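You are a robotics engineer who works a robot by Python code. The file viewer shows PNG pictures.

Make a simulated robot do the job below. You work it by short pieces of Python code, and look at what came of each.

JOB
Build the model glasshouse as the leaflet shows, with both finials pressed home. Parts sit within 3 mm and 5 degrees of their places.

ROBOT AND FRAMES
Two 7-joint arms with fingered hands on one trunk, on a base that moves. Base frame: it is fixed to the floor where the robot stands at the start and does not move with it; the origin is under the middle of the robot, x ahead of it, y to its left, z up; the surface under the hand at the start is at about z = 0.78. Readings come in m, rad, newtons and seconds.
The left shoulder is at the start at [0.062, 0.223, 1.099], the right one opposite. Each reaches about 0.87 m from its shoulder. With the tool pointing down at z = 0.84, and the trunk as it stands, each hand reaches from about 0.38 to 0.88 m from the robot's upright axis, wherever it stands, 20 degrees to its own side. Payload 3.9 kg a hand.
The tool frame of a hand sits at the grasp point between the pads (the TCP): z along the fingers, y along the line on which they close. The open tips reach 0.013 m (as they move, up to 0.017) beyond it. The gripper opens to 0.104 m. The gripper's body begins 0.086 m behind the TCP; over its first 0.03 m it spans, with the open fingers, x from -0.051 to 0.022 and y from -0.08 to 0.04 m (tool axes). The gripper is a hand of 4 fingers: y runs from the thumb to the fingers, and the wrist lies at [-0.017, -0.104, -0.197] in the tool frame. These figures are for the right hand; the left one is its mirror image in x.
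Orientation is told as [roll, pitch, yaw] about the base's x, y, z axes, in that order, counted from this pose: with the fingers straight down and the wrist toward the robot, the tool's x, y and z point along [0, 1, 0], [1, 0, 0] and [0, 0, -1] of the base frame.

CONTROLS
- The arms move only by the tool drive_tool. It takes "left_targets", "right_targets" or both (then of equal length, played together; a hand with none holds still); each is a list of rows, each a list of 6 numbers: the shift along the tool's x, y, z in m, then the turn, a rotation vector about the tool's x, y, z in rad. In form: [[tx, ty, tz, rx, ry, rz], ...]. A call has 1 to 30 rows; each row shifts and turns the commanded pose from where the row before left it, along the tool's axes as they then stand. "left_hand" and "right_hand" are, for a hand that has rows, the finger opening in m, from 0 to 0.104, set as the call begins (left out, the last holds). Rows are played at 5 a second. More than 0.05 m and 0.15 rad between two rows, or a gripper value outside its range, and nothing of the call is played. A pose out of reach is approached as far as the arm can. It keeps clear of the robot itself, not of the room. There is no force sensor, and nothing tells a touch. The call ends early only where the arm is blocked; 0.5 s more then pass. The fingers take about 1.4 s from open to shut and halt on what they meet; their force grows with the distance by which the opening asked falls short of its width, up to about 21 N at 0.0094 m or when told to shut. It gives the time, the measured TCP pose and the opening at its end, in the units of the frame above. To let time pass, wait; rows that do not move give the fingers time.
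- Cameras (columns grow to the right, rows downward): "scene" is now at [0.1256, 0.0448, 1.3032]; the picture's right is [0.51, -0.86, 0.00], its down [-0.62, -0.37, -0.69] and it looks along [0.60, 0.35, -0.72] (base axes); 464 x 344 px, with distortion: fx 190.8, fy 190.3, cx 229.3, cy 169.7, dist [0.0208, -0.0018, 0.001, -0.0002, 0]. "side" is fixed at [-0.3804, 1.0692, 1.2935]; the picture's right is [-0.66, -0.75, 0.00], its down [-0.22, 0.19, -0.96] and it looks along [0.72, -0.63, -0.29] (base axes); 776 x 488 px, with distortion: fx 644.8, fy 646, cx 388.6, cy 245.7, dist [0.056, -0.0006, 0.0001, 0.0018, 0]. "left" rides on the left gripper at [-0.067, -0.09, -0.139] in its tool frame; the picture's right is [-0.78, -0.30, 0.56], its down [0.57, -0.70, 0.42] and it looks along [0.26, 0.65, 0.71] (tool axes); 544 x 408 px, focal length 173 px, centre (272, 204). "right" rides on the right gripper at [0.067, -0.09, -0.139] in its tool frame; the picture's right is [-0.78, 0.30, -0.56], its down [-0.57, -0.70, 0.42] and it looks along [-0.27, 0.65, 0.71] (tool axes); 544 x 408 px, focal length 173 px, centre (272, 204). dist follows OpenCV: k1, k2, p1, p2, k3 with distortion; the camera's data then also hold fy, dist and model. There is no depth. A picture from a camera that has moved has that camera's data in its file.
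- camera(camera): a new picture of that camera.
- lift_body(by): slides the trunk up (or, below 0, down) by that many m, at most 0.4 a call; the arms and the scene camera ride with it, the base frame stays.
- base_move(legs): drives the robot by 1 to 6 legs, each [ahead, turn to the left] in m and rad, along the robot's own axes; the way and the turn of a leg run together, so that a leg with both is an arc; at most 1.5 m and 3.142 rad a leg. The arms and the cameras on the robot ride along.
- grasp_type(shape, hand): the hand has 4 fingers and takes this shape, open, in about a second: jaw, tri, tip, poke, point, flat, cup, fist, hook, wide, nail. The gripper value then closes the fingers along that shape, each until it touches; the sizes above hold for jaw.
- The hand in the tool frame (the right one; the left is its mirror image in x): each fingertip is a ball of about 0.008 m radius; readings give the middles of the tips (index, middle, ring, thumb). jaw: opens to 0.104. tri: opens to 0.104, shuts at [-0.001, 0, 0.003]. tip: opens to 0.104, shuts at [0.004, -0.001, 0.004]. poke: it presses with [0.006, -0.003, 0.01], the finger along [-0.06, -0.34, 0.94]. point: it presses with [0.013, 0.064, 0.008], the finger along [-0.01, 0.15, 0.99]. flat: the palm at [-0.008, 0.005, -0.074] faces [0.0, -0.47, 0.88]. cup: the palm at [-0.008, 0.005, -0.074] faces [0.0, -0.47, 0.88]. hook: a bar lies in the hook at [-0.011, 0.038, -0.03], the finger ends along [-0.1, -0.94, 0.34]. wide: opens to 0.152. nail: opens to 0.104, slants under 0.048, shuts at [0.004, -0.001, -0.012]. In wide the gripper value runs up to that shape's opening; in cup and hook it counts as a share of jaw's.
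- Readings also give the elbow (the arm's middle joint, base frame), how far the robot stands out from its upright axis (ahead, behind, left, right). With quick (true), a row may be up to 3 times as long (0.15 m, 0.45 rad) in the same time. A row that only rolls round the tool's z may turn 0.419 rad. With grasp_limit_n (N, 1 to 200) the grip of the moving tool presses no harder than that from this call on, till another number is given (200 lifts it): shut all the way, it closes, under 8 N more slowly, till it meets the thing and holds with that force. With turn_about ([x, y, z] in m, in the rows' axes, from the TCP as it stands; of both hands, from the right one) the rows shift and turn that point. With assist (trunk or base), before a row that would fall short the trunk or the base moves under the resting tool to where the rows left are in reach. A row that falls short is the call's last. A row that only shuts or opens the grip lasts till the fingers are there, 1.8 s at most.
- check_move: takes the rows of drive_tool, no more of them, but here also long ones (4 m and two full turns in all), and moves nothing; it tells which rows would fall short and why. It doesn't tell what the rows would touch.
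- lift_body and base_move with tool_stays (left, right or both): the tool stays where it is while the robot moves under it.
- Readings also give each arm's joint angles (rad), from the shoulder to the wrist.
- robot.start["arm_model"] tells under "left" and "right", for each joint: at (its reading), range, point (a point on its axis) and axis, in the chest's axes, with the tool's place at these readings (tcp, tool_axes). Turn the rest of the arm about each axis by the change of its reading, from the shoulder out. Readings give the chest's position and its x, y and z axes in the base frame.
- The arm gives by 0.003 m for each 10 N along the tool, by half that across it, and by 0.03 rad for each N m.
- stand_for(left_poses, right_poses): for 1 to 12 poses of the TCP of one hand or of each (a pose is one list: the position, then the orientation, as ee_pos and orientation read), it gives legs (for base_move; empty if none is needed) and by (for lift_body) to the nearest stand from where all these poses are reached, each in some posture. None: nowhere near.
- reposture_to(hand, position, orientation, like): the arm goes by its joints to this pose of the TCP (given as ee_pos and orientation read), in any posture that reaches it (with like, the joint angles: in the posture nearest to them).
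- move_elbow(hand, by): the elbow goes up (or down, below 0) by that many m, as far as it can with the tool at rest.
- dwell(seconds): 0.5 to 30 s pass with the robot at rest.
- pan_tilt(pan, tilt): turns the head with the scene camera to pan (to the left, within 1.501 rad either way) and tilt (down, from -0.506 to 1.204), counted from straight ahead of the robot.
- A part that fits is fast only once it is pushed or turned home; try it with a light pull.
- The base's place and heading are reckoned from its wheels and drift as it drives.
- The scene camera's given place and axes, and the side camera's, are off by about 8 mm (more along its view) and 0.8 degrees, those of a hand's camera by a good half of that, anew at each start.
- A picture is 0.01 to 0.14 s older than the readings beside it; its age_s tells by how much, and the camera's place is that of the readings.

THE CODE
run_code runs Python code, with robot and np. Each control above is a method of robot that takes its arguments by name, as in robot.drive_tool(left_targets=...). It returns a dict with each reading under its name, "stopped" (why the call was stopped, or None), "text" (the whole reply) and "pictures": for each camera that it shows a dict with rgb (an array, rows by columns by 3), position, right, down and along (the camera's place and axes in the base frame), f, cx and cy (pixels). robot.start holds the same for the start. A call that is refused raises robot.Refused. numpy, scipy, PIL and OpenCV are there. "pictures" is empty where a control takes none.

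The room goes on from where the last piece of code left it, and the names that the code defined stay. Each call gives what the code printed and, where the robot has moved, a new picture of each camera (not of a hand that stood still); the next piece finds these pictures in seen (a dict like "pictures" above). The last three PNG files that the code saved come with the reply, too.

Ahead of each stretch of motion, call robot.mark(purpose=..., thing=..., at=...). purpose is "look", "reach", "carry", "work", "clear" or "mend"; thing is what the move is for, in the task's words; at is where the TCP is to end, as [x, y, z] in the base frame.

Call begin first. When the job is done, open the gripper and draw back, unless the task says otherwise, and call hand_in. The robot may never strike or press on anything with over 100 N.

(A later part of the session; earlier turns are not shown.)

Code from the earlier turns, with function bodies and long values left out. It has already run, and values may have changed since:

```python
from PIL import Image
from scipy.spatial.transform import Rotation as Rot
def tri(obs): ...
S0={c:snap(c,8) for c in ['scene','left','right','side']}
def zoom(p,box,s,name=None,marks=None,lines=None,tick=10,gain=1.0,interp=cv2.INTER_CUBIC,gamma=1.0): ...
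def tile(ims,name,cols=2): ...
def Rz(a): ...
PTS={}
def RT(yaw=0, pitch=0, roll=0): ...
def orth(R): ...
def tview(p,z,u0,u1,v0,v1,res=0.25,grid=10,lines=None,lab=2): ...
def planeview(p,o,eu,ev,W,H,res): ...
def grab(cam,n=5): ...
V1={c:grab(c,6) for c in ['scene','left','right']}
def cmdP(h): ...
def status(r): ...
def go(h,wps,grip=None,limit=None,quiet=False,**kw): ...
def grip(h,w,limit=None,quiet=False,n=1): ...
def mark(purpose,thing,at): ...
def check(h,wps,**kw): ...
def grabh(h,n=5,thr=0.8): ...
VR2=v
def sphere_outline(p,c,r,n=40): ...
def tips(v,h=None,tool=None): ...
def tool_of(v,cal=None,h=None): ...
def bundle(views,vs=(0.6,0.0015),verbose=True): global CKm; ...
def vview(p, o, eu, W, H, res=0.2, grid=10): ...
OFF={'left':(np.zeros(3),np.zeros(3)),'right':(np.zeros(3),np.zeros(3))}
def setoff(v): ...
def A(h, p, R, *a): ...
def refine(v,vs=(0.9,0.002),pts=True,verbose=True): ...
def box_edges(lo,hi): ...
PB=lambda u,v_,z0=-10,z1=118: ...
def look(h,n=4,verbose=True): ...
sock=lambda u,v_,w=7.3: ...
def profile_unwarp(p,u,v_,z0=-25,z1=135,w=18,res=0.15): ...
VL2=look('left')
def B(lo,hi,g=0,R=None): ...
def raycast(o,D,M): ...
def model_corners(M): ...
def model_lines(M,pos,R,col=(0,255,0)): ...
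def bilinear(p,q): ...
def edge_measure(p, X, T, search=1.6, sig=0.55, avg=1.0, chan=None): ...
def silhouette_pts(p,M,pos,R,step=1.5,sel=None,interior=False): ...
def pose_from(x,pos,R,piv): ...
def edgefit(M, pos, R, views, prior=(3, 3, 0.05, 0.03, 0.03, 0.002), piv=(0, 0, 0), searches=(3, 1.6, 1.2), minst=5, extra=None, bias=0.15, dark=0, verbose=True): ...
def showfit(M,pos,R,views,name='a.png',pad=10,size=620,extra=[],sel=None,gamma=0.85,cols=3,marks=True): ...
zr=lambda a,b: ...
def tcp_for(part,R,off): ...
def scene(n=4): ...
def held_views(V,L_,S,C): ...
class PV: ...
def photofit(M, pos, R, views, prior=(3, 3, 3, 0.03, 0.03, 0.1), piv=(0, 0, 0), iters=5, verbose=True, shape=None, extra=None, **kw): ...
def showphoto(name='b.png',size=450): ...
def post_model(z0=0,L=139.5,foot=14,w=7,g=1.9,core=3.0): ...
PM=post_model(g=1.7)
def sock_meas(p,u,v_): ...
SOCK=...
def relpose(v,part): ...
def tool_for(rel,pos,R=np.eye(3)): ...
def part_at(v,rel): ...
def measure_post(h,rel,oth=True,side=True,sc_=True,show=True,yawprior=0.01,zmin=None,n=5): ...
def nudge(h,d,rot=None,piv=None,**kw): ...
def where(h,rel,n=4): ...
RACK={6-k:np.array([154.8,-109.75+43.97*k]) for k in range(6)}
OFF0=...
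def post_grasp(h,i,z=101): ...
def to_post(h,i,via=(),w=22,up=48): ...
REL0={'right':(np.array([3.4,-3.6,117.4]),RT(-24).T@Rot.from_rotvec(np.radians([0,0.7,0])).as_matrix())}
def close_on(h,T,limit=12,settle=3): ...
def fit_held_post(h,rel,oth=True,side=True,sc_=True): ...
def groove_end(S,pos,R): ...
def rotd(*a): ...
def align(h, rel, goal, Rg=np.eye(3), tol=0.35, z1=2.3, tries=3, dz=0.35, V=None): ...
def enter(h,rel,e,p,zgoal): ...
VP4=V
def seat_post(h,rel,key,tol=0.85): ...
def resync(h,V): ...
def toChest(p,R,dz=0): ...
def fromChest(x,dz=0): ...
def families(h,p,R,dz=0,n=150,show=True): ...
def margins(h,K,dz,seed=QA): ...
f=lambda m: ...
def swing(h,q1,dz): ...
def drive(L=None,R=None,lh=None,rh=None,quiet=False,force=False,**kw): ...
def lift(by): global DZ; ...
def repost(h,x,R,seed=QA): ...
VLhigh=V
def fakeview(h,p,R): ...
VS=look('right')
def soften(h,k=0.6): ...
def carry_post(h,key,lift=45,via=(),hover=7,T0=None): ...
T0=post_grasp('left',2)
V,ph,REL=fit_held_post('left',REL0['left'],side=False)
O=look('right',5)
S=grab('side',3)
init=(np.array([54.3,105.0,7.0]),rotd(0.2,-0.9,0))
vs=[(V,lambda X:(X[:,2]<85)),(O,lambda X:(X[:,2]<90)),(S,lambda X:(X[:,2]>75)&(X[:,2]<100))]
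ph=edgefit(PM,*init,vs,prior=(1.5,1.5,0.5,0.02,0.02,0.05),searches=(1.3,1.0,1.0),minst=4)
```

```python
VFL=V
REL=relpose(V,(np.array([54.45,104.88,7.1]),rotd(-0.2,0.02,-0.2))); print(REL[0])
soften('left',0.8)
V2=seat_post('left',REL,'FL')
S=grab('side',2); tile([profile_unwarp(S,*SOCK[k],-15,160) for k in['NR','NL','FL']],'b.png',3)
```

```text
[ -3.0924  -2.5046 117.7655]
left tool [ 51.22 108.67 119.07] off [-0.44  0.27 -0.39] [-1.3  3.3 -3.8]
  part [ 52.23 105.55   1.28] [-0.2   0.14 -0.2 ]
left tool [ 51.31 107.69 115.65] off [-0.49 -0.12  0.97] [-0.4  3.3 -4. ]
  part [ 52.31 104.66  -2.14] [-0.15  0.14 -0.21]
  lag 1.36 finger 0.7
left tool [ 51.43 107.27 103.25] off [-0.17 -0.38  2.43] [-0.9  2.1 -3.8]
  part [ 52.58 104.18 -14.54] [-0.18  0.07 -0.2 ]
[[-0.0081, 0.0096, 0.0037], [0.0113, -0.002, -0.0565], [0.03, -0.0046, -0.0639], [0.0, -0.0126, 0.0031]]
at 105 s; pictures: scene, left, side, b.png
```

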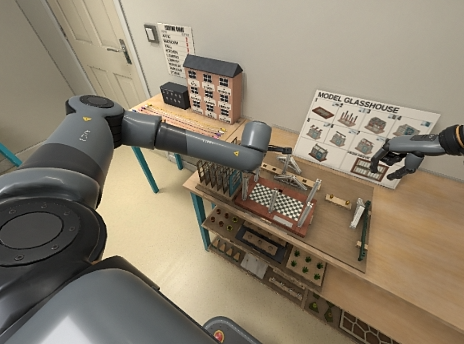

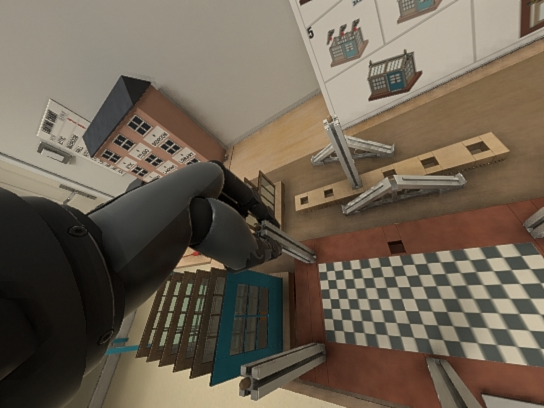

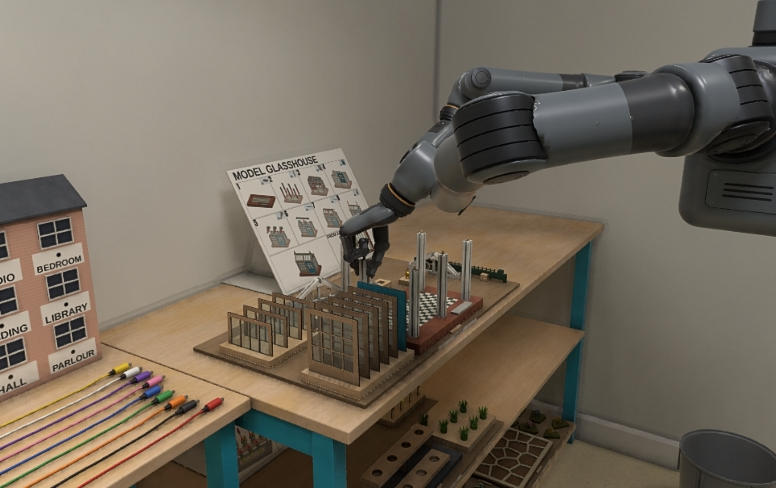

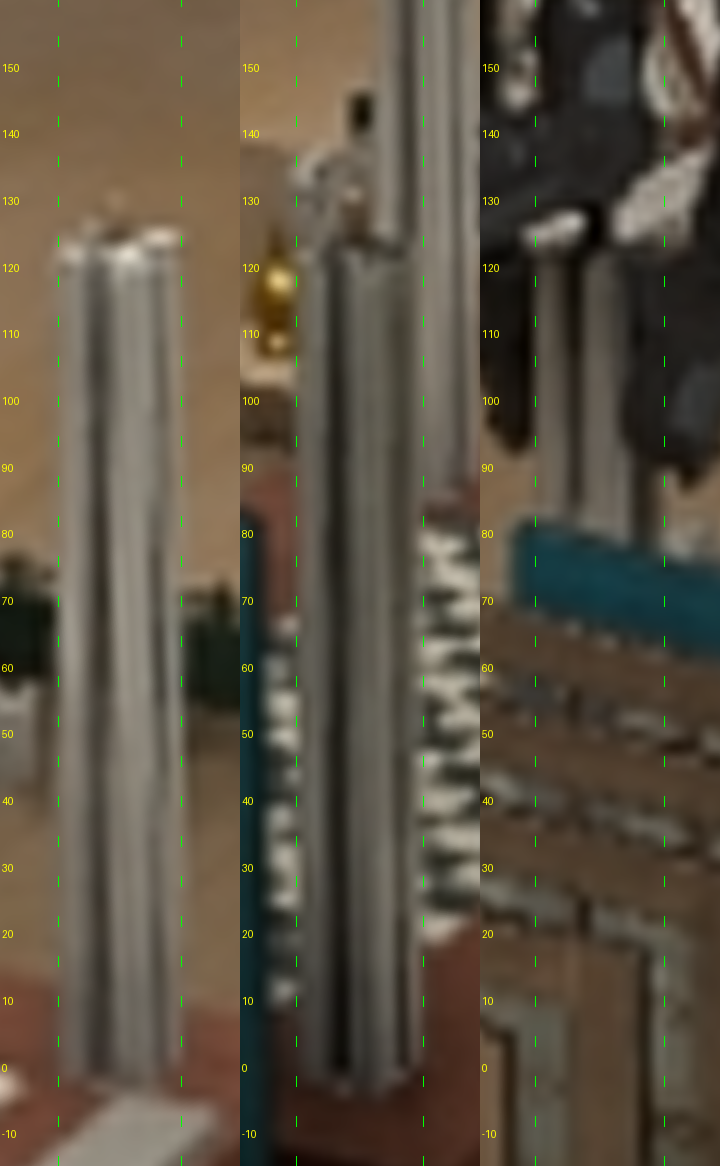

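```python
OFF0['left']=(np.array([-1.0,-0.2,0.4]),np.array([0.0,0.002,-0.001]))
REL0['left']=(np.array([-2.8,-3.4,117.8]),RT(22).T@rotd(-0.2,0.7,0))
mark('clear','post',cmdP('left')[0]+[0,0,48])
r=grip('left',22,quiet=True)
V=to_post('left',3); VLp3=V
assert np.abs(tool_of(V)[0][:2]-post_grasp('left',3)[0][:2]).max()<3.5
soften('left'); T0=post_grasp('left',3); close_on('left',T0)
carry_post('left','FM',lift=54,via=[[90,10,166]],T0=T0)
def fit_post2(h,rel,extra_views=()):
    V=look(h,6); O=look('left' if h=='right' else 'right',5); p0,R0_=part_at(V,rel); print('pred',p0)
    vs=[(V,lambda X:(X[:,2]<85)),(O,lambda X:(X[:,2]<90))]+list(extra_views); best=None
    for du in(-2,0,2):
        for dv in(-1.2,1.2):
            Ri=rotd(np.degrees(dv/117),-np.degrees(du/117),0)@R0_
            ph=edgefit(PM,p0+[du,dv,0],Ri,vs,prior=(2,2,0.5,0.02,0.02,0.04),searches=(1.3,1.0),minst=4,verbose=False)
            a=PV(V,PM,*ph,zr(16,85),sig=0.42); a.solve(a.basis(PM,*ph)); sc_=np.linalg.norm(a.e,axis=1).mean()
            if best is None or sc_<best[0]: best=(sc_,ph)
    ph=edgefit(PM,*best[1],vs,prior=(2,2,0.4,0.02,0.02,0.04),searches=(1.0,1.0),minst=4)
    showfit(PM,*ph,vs,cols=3,size=600,sel=[[-7,-7,-4],[7,7,105],[7,-7,-4],[-7,7,-4]],extra=sum([sock(*s,7.15) for s in SOCK.values()],[]),pad=5)
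    pf=photofit(PM,*ph,[(V,zr(16,85)),(O,zr(16,90))],prior=(1,1,0.001,0.01,0.01,0.1),sig=0.42,iters=4)
    ph=((ph[0]+pf[0])/2,orth(ph[1]+pf[1])); return V,ph,relpose(V,ph)
V,ph,REL=fit_post2('left',REL0['left'],[(grab('side',3),zr(45,100))])
```

```text
t 108.5 stopped None chest z 1.2161
  left cmd [156.7  26.2 104.6] read-cmd [-0.8 -0.8 -2. ] mrad [2. 4. 0.] grip 0.0217 q [ 1.26  0.72 -1.45  1.38  0.79 -1.16  1.53]
  right cmd [  95. -245.  200.] read-cmd [-0.1  0.3  0.5] mrad [-2. -0.  4.] grip 0.0219 q [ 1.18  0.96 -0.99  1.45  1.78 -1.1  -0.56]
left n 40 rms 0.06 dv [-0.6  1.  -1.  -1.4 -1.1  0.5]
left tool [154.25  25.64 103.44] off [-2.42 -0.59 -1.16] [3.2 4.5 1.1]
want [155.6713  26.0292 101.    ]
grip 0.0029 [-0.007, 0.0075, 0.0041] [0.0012, -0.0136, 0.0036]
left tool [155.82  26.55 101.41] off [-1.71  0.09 -0.13] [4.1 4.7 2.8]
grasp error [-0.15 -0.52 -0.  ]
t 113.7 stopped None chest z 1.217
  left cmd [ 54.1   3.6 124.4] read-cmd [-0.1  0.2 -0.3] mrad [ 0.  2. -3.] grip 0.0032 q [ 1.22  0.91 -1.45  1.87  0.7  -1.38  1.78]
  right cmd [  95. -245.  200.] read-cmd [-0.1  0.3  0.7] mrad [-2. -0.  2.] grip 0.0219 q [ 1.18  0.96 -0.99  1.45  1.78 -1.1  -0.56]
[[-0.007, 0.0075, 0.0041], [0.0112, -0.0023, -0.0563], [0.0298, -0.004, -0.0633], [0.001, -0.0115, 0.0035]]
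left n 119 rms 0.08 dv [-0.5  0.3 -0.7 -1.4 -1.5  1.4]
left tool [ 52.13   5.03 124.78] off [-1.93  1.4   0.35] [ 3.4  3.1 -2.2]
right n 119 rms 0.06 dv [-0.3 -1.   0.5  2.1  1.6  0.6]
right tool [  95.72 -244.25  199.81] off [ 0.72  0.75 -0.19] [ 0.8 -1.1  1.7]
pred [51.3279  1.9741  6.9377]
fit [49.83 -0.39  7.21] rot deg [-0.73  2.56 -0.46] sd [0.15 0.22 0.35] [0.21 0.15 1.41] [('left', 56, 0.12, 0.06), ('right', 41, 0.12, 0.03), ('side', 31, 0.1, 0.0)]
pfit [49.94 -0.45  7.21] rot deg [-1.08  2.55 -1.42] sd [0.08 0.13 0.  ] [0.12 0.07 0.34] [('left', 556, np.float64(5.1)), ('right', 323, np.float64(3.8))] last 0.45
at 114 s; pictures: scene, left, side, a.png
```

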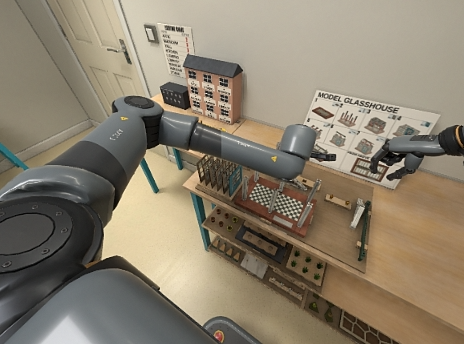

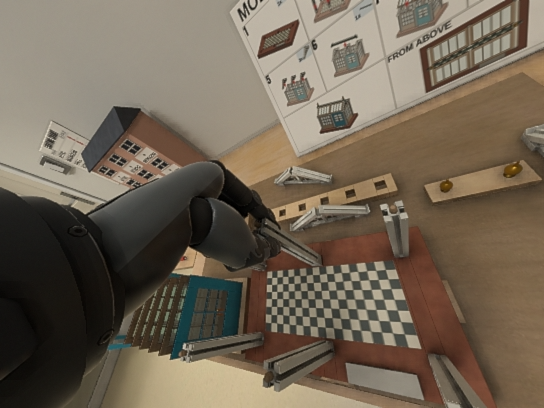

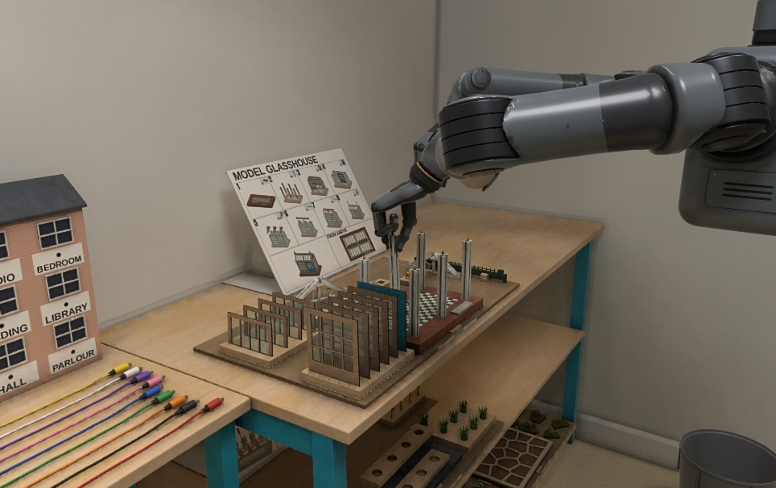

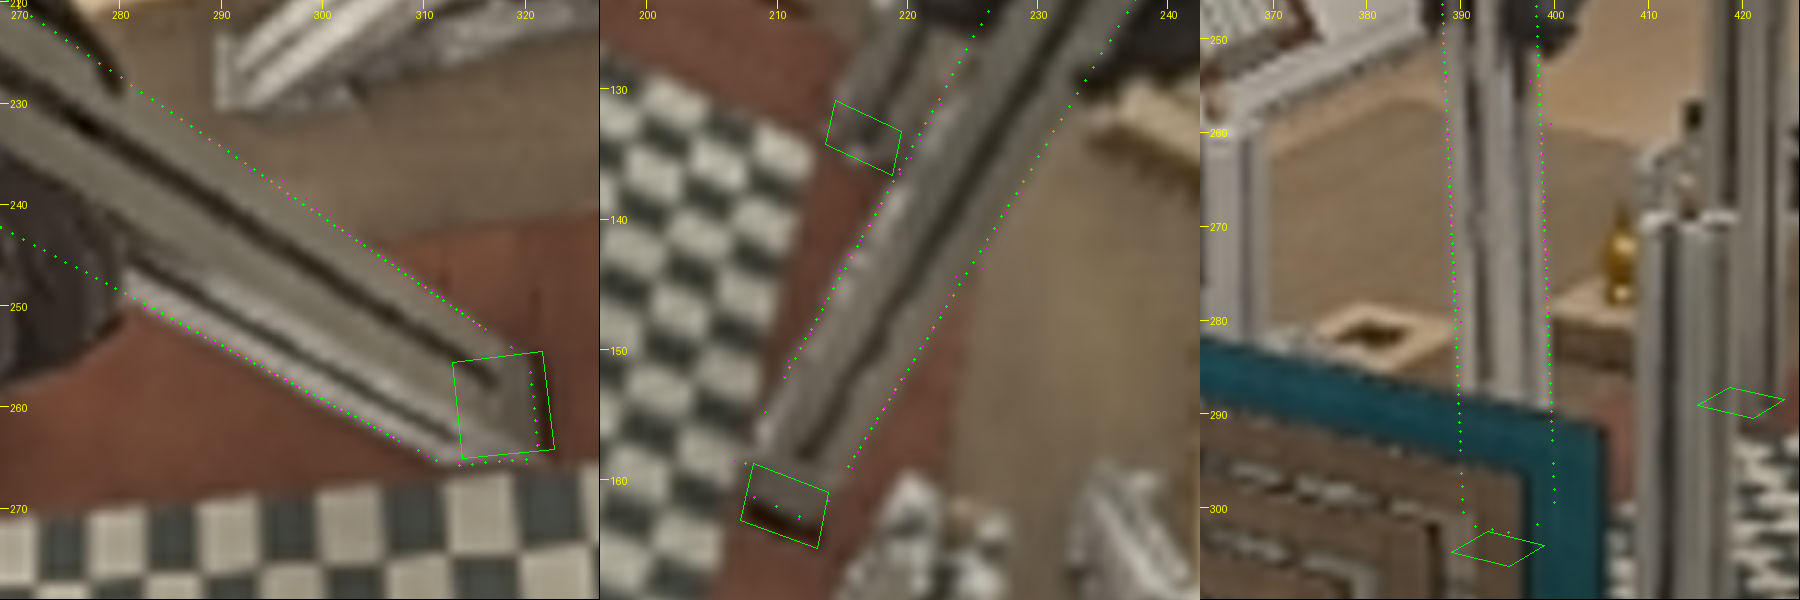

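```python
VFM=V
soften('left',0.7)
V2=seat_post('left',REL,'FM')
S=grab('side',2); tile([profile_unwarp(S,*SOCK[k],-15,160) for k in['NR','FL','FM']],'b.png',3)
```

```text
left tool [ 49.68   3.17 121.18] off [-1.3   0.54  1.62] [ 3.5  4.4 -2.8]
  part [52.56 -0.28  3.55] [ 0.07  0.09 -0.06]
left tool [ 50.01   3.86 113.1 ] off [-0.83  1.03  0.6 ] [ 4.9  3.9 -2.9]
  part [52.96  0.57 -4.53] [ 0.14  0.06 -0.06]
  lag -1.02 finger 1.9
left tool [ 49.82   3.43 103.32] off [-0.35  0.91  2.28] [ 4.7  1.9 -3.5]
  part [ 52.99   0.11 -14.31] [ 0.13 -0.05 -0.1 ]
[[-0.007, 0.0075, 0.0041], [0.0112, -0.0023, -0.0563], [0.0298, -0.004, -0.0633], [0.0003, -0.0107, 0.0036]]
at 117 s; pictures: scene, left, side, b.png
```

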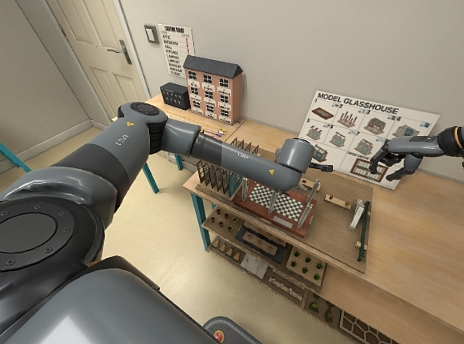

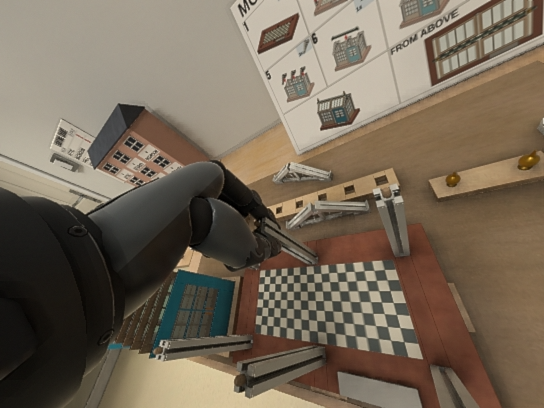

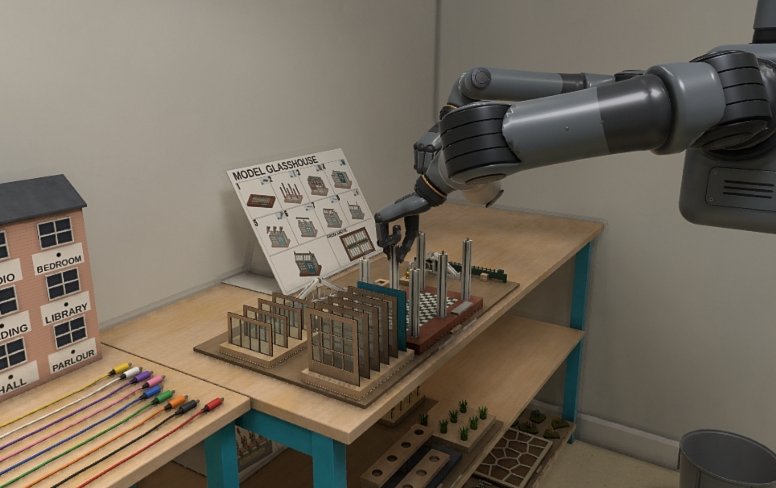

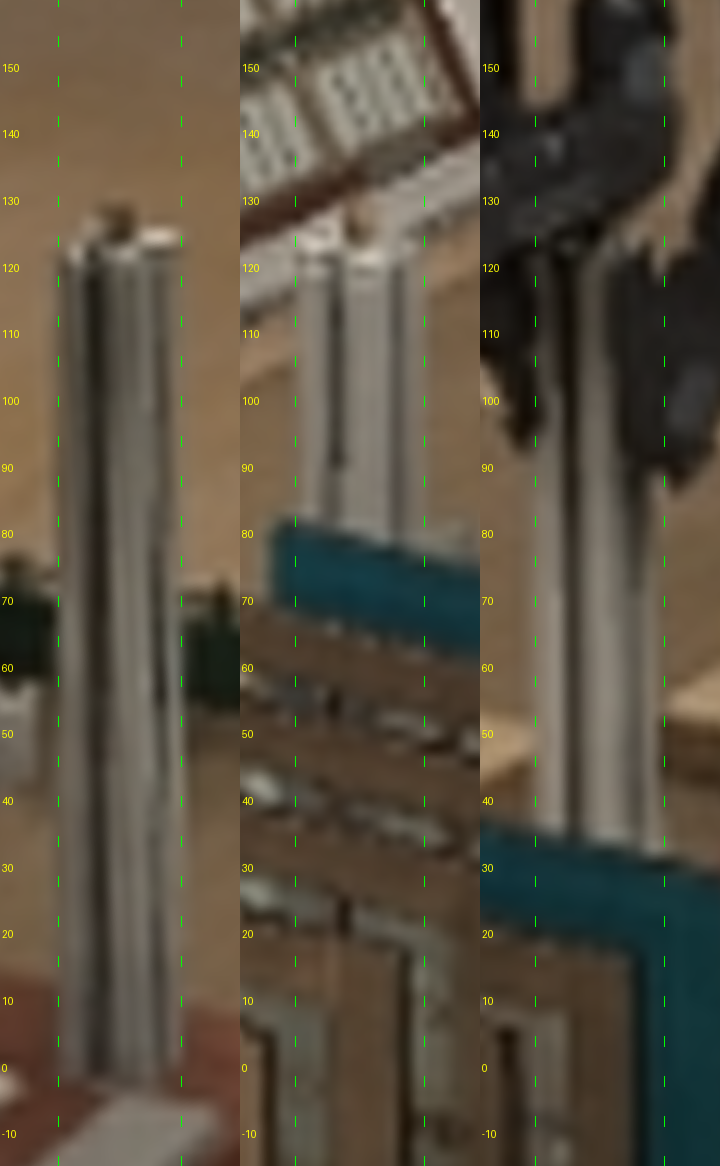

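```python
VFM2=V2
# leaflet plane from its corners
tl,e1=tri([(VR2,(190+648/7,25+52/7)),(S0['side'],(180+186/4,130+163/4))]); trr,e2=tri([(VR2,(190+1608/7,25+1105/7)),(S0['side'],(180+644/4,130+72/4)),(S0['right'],(120+1237/6,548/6))])
bl=PTS['lbl']; print(tl,trr,bl,e1,e2)
eu=(trr-tl);Wl=np.linalg.norm(eu);eu/=Wl; ev=bl-tl; ev-=eu*(ev@eu);Hl=np.linalg.norm(ev);ev/=Hl; print(Wl,Hl)
def leaf(p,res=0.4): return planeview(p,tl,eu,ev,int(Wl/res),int(Hl/res),res)
Image.fromarray(leaf(VFM,0.28)).save('a.png')
Image.fromarray(leaf(VP4,0.28)).save('b.png')
tile([vview(V1['right'],[40,159,115],[-1,0,0],120,130,0.2),vview(VFL,[40,159,115],[-1,0,0],120,130,0.2),vview(VFM2,[40,159,115],[-1,0,0],120,130,0.2),vview(S0['side'],[40,302,115],[-1,0,0],120,130,0.2),vview(V1['left'],[40,159,115],[-1,0,0],120,130,0.2),vview(VS,[40,159,115],[-1,0,0],120,130,0.2)],'c.png',3)
```

```text
[459.94    32.0249 232.4946] [ 462.7954 -388.7624  231.59  ] [311.1688  32.4349 -25.5134] [array([-0.4,  0.6]), array([-0.1, -0.5])] [array([0.4, 0.1]), array([-0.2, -0.4]), array([-0.5,  0.5])]
420.7979823373074 297.82615281593775
at 117 s; pictures: a.png, b.png, c.png
```

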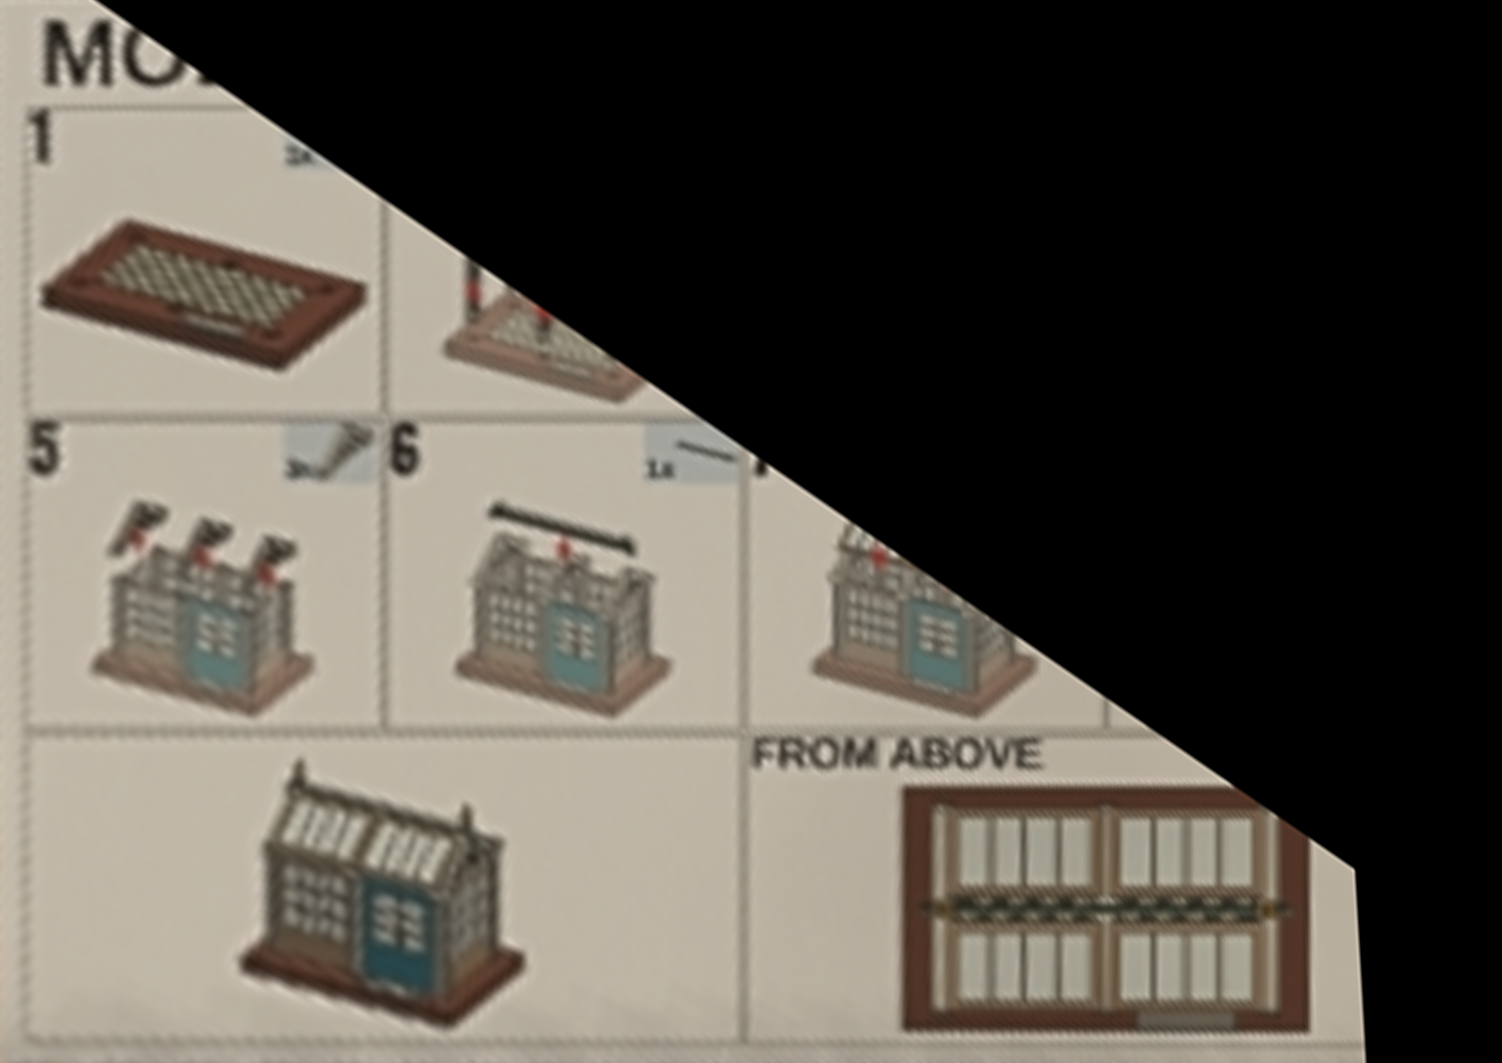

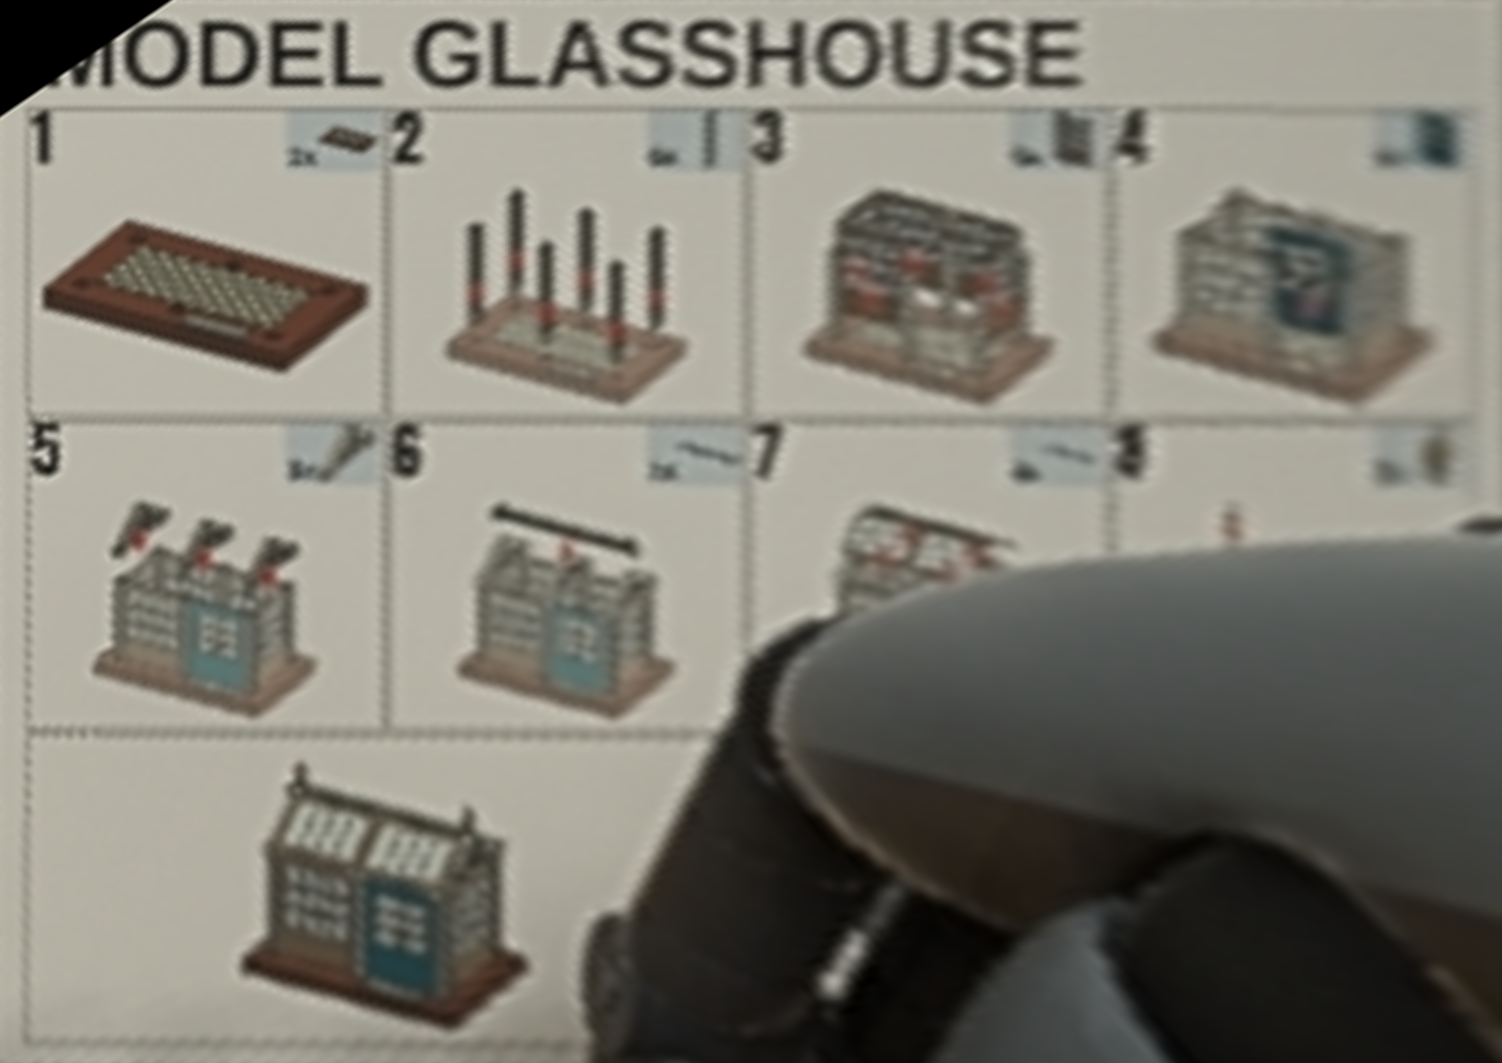

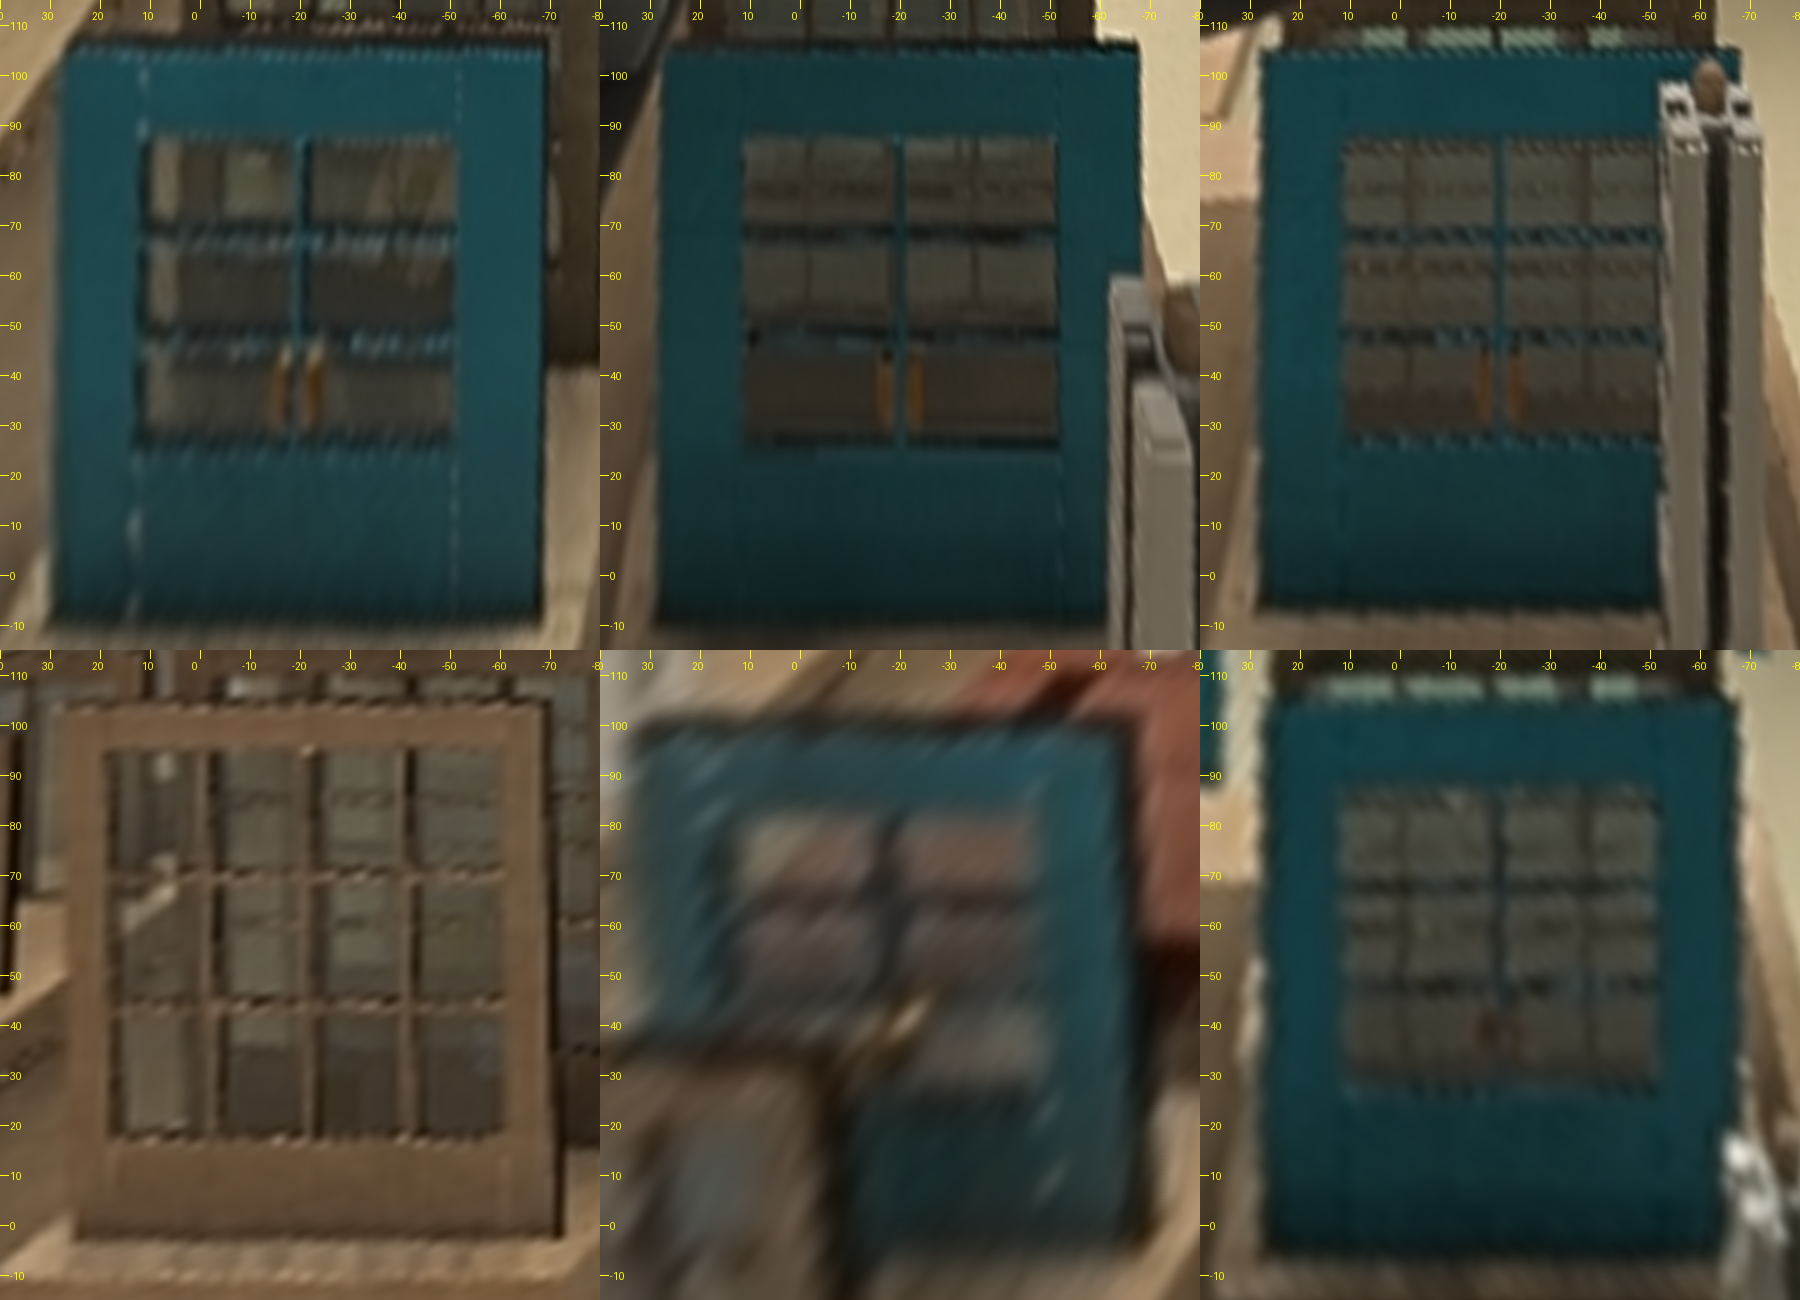

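```python
WM=lambda W=97,H=122,t=2:[B([-W/2,-t/2,0],[W/2,t/2,H],0)]   # x along the width, y the normal, z up from the bottom edge
tile([tview(p,104.5,-85,45,140,320,0.2) for p in [VLhigh,VL2,VFL,S0['left']]],'a.png')
tile([tview(p,-6,-95,45,135,330,0.22) for p in [VLhigh,VL2,S0['left'],S0['side']]],'b.png')
```

```text
at 117 s; pictures: a.png, b.png
```

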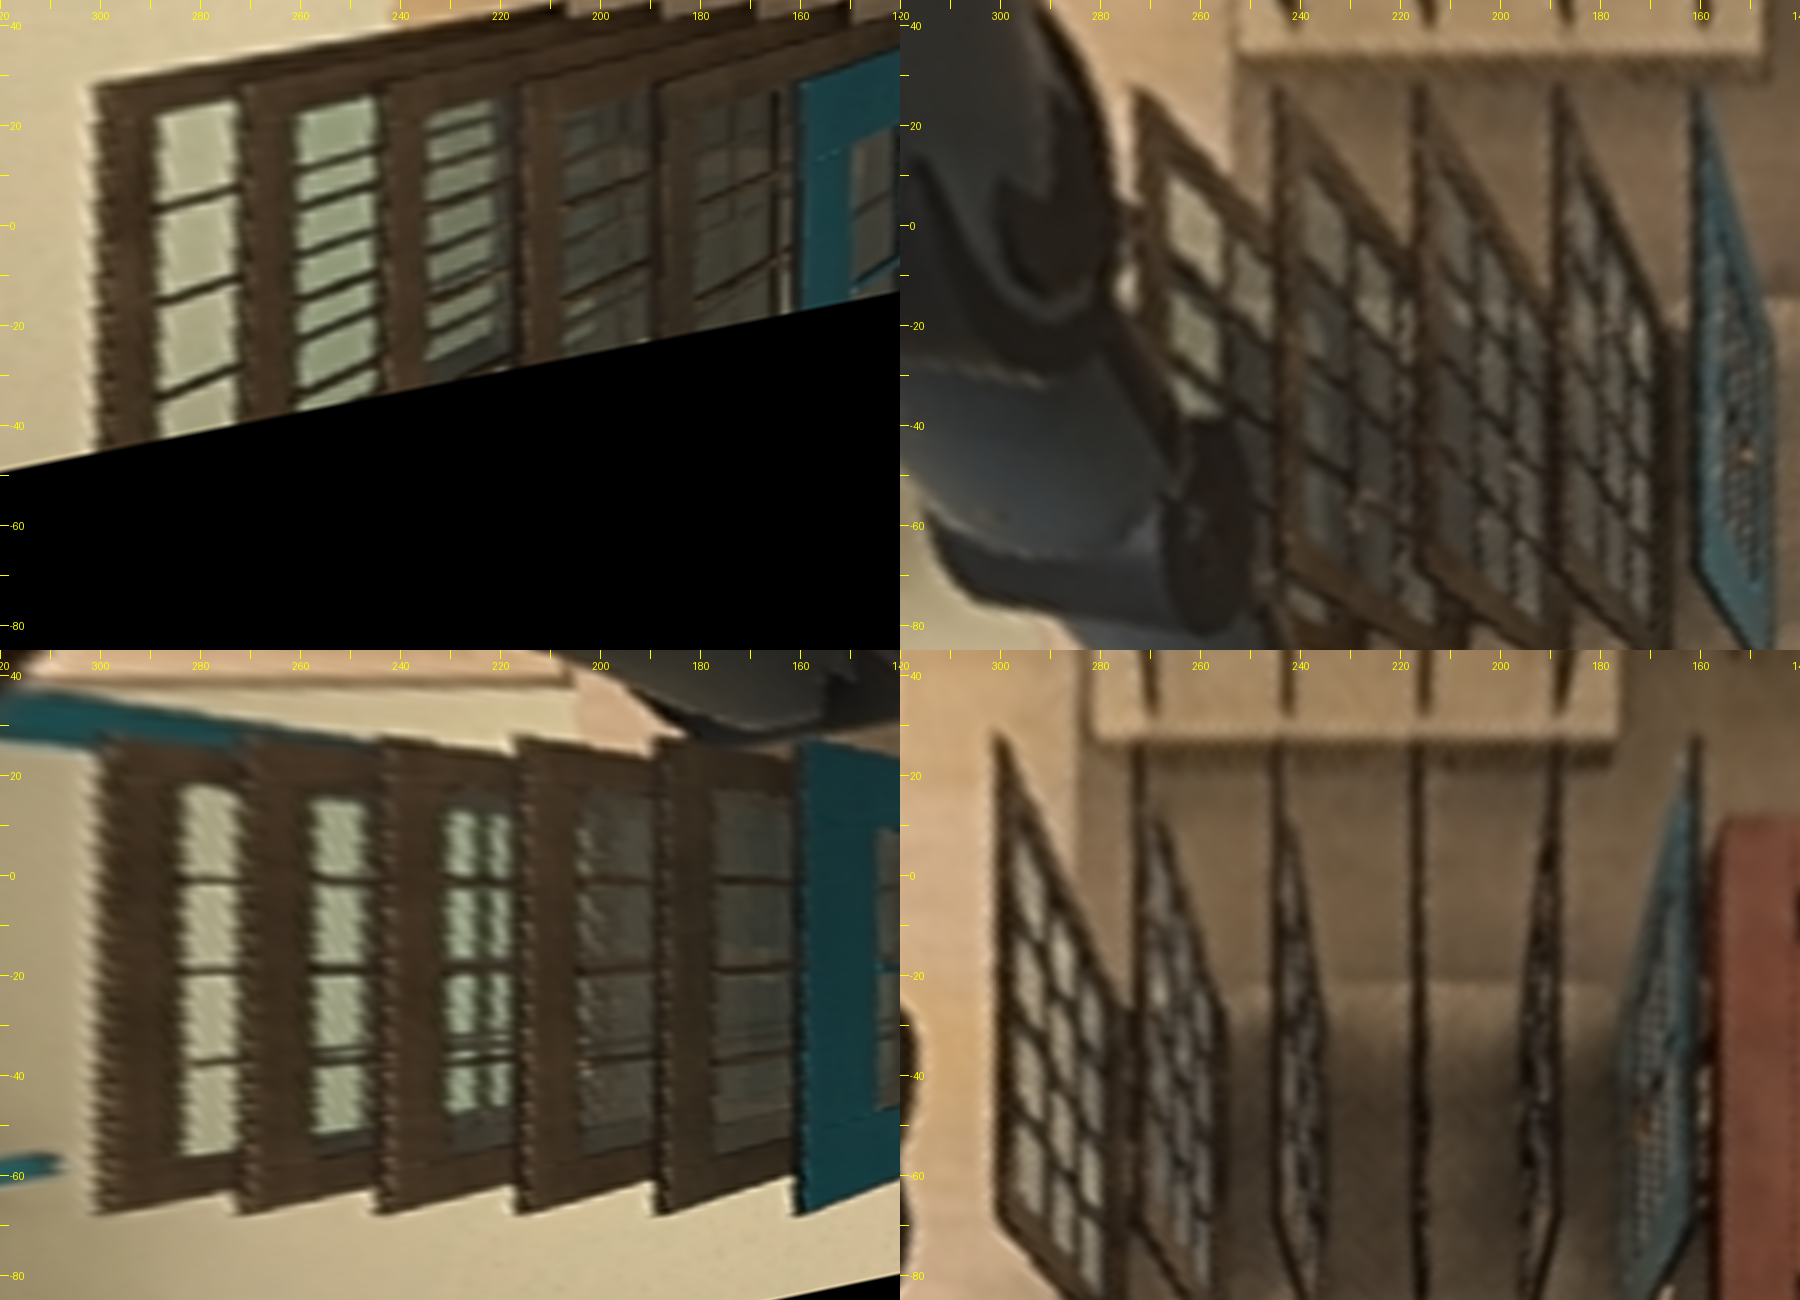

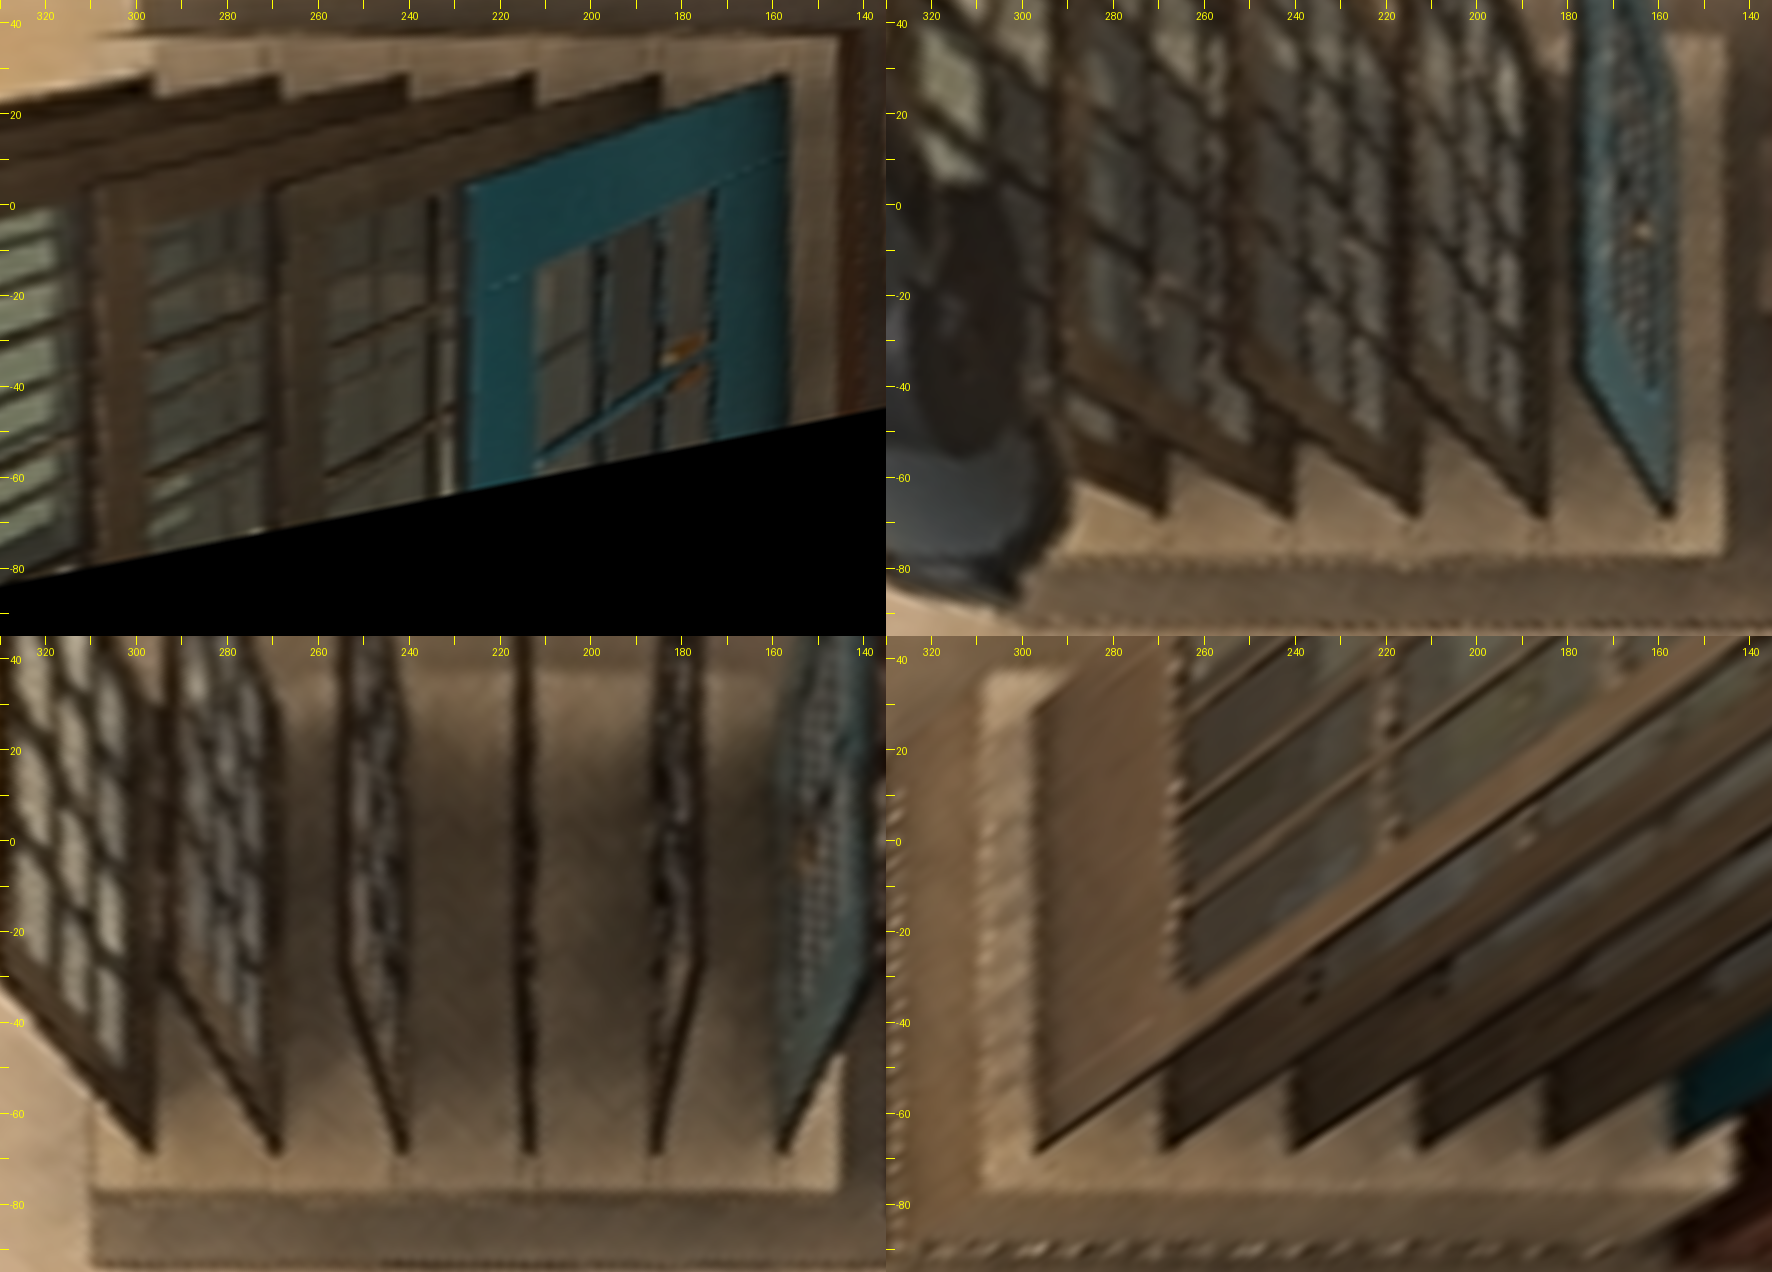

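```python
WALLV=[297.5,269.55,241.6,213.7,185.7,157.8]
p0,R0c=cmdP('left'); mark('clear','post',p0+[0,0,64])
r=grip('left',22,quiet=True)
r=go('left',[(p0+[0,0,64],R0c)],vmax=35,quiet=True)
OFF['left']=OFF0['left']
T=(np.array([-21.5,WALLV[0],101.]),RT(-90)); mark('reach','wall panel',T[0])
r=robot.grasp_type(shape='tri',hand='left'); status(r)
r=go('left',[A('left',[-10,230,170],RT(-70)),A('left',T[0]+[0,1,45],T[1]),A('left',T[0]+[0,1,21],T[1],12)],grip=11,blend=[40,12]); print(r['left_fingertips'])
V=look('left',6); VW1=V; O=look('right',5); print('want',T[0])
def wall_rack(i): return np.array([-20,WALLV[i]-0.3,-17.5]),Rot.from_rotvec([np.radians(-1.35),0,0]).as_matrix()@Rz(np.pi*0)
zoom(V,(215,150,375,310),7,'a.png',lines=model_lines(WM(96),*wall_rack(0))+model_lines(WM(96),*wall_rack(1))+[(sphere_outline(V,c,7.3),(255,0,255)) for c in tips(V)[[0,1,3]]],gamma=0.7)
zoom(grab('side',2),(290,230,400,340),9,'b.png')
```

```text
t 121.0 stopped None chest z 1.2153
  left cmd [ 50.2   2.5 165. ] read-cmd [0.1 1.7 0.8] mrad [-0.  4. -5.] grip 0.0994 q [ 1.28  0.95 -1.43  1.95  0.73 -1.45  1.8 ]
  right cmd [  95. -245.  200.] read-cmd [-0.1  0.3  0.6] mrad [-2. -0.  2.] grip 0.0219 q [ 1.18  0.96 -0.99  1.45  1.78 -1.1  -0.56]
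t 125.2 stopped None chest z 1.2185
  left cmd [-20.5 298.7 121.6] read-cmd [0.1 1.6 1. ] mrad [-2.  4. -5.] grip 0.0104 q [ 1.08  1.4  -1.25  1.3   2.36 -1.32 -1.61]
  right cmd [  95. -245.  200.] read-cmd [-0.   0.5  0.6] mrad [-2. -0.  2.] grip 0.0219 q [ 1.18  0.96 -0.99  1.44  1.78 -1.1  -0.56]
[[-0.0075, 0.0128, 0.0032], [0.011, 0.0129, 0.0038], [0.0294, -0.0066, -0.0539], [0.0, -0.0153, 0.0034]]
left n 48 rms 0.07 dv [-0.3  0.4 -0.1 -1.3 -0.3 -0.3]
left tool [-20.12 299.84 122.29] off [0.38 1.14 0.69] [-1.7  3.4 -2.3]
right n 119 rms 0.06 dv [-0.3 -1.   0.4  1.9  1.6  0.6]
right tool [  95.77 -244.17  199.81] off [ 0.77  0.83 -0.19] [ 0.6 -1.   1.6]
want [-21.5 297.5 101. ]
at 125 s; pictures: scene, left, side, a.png, b.png
```

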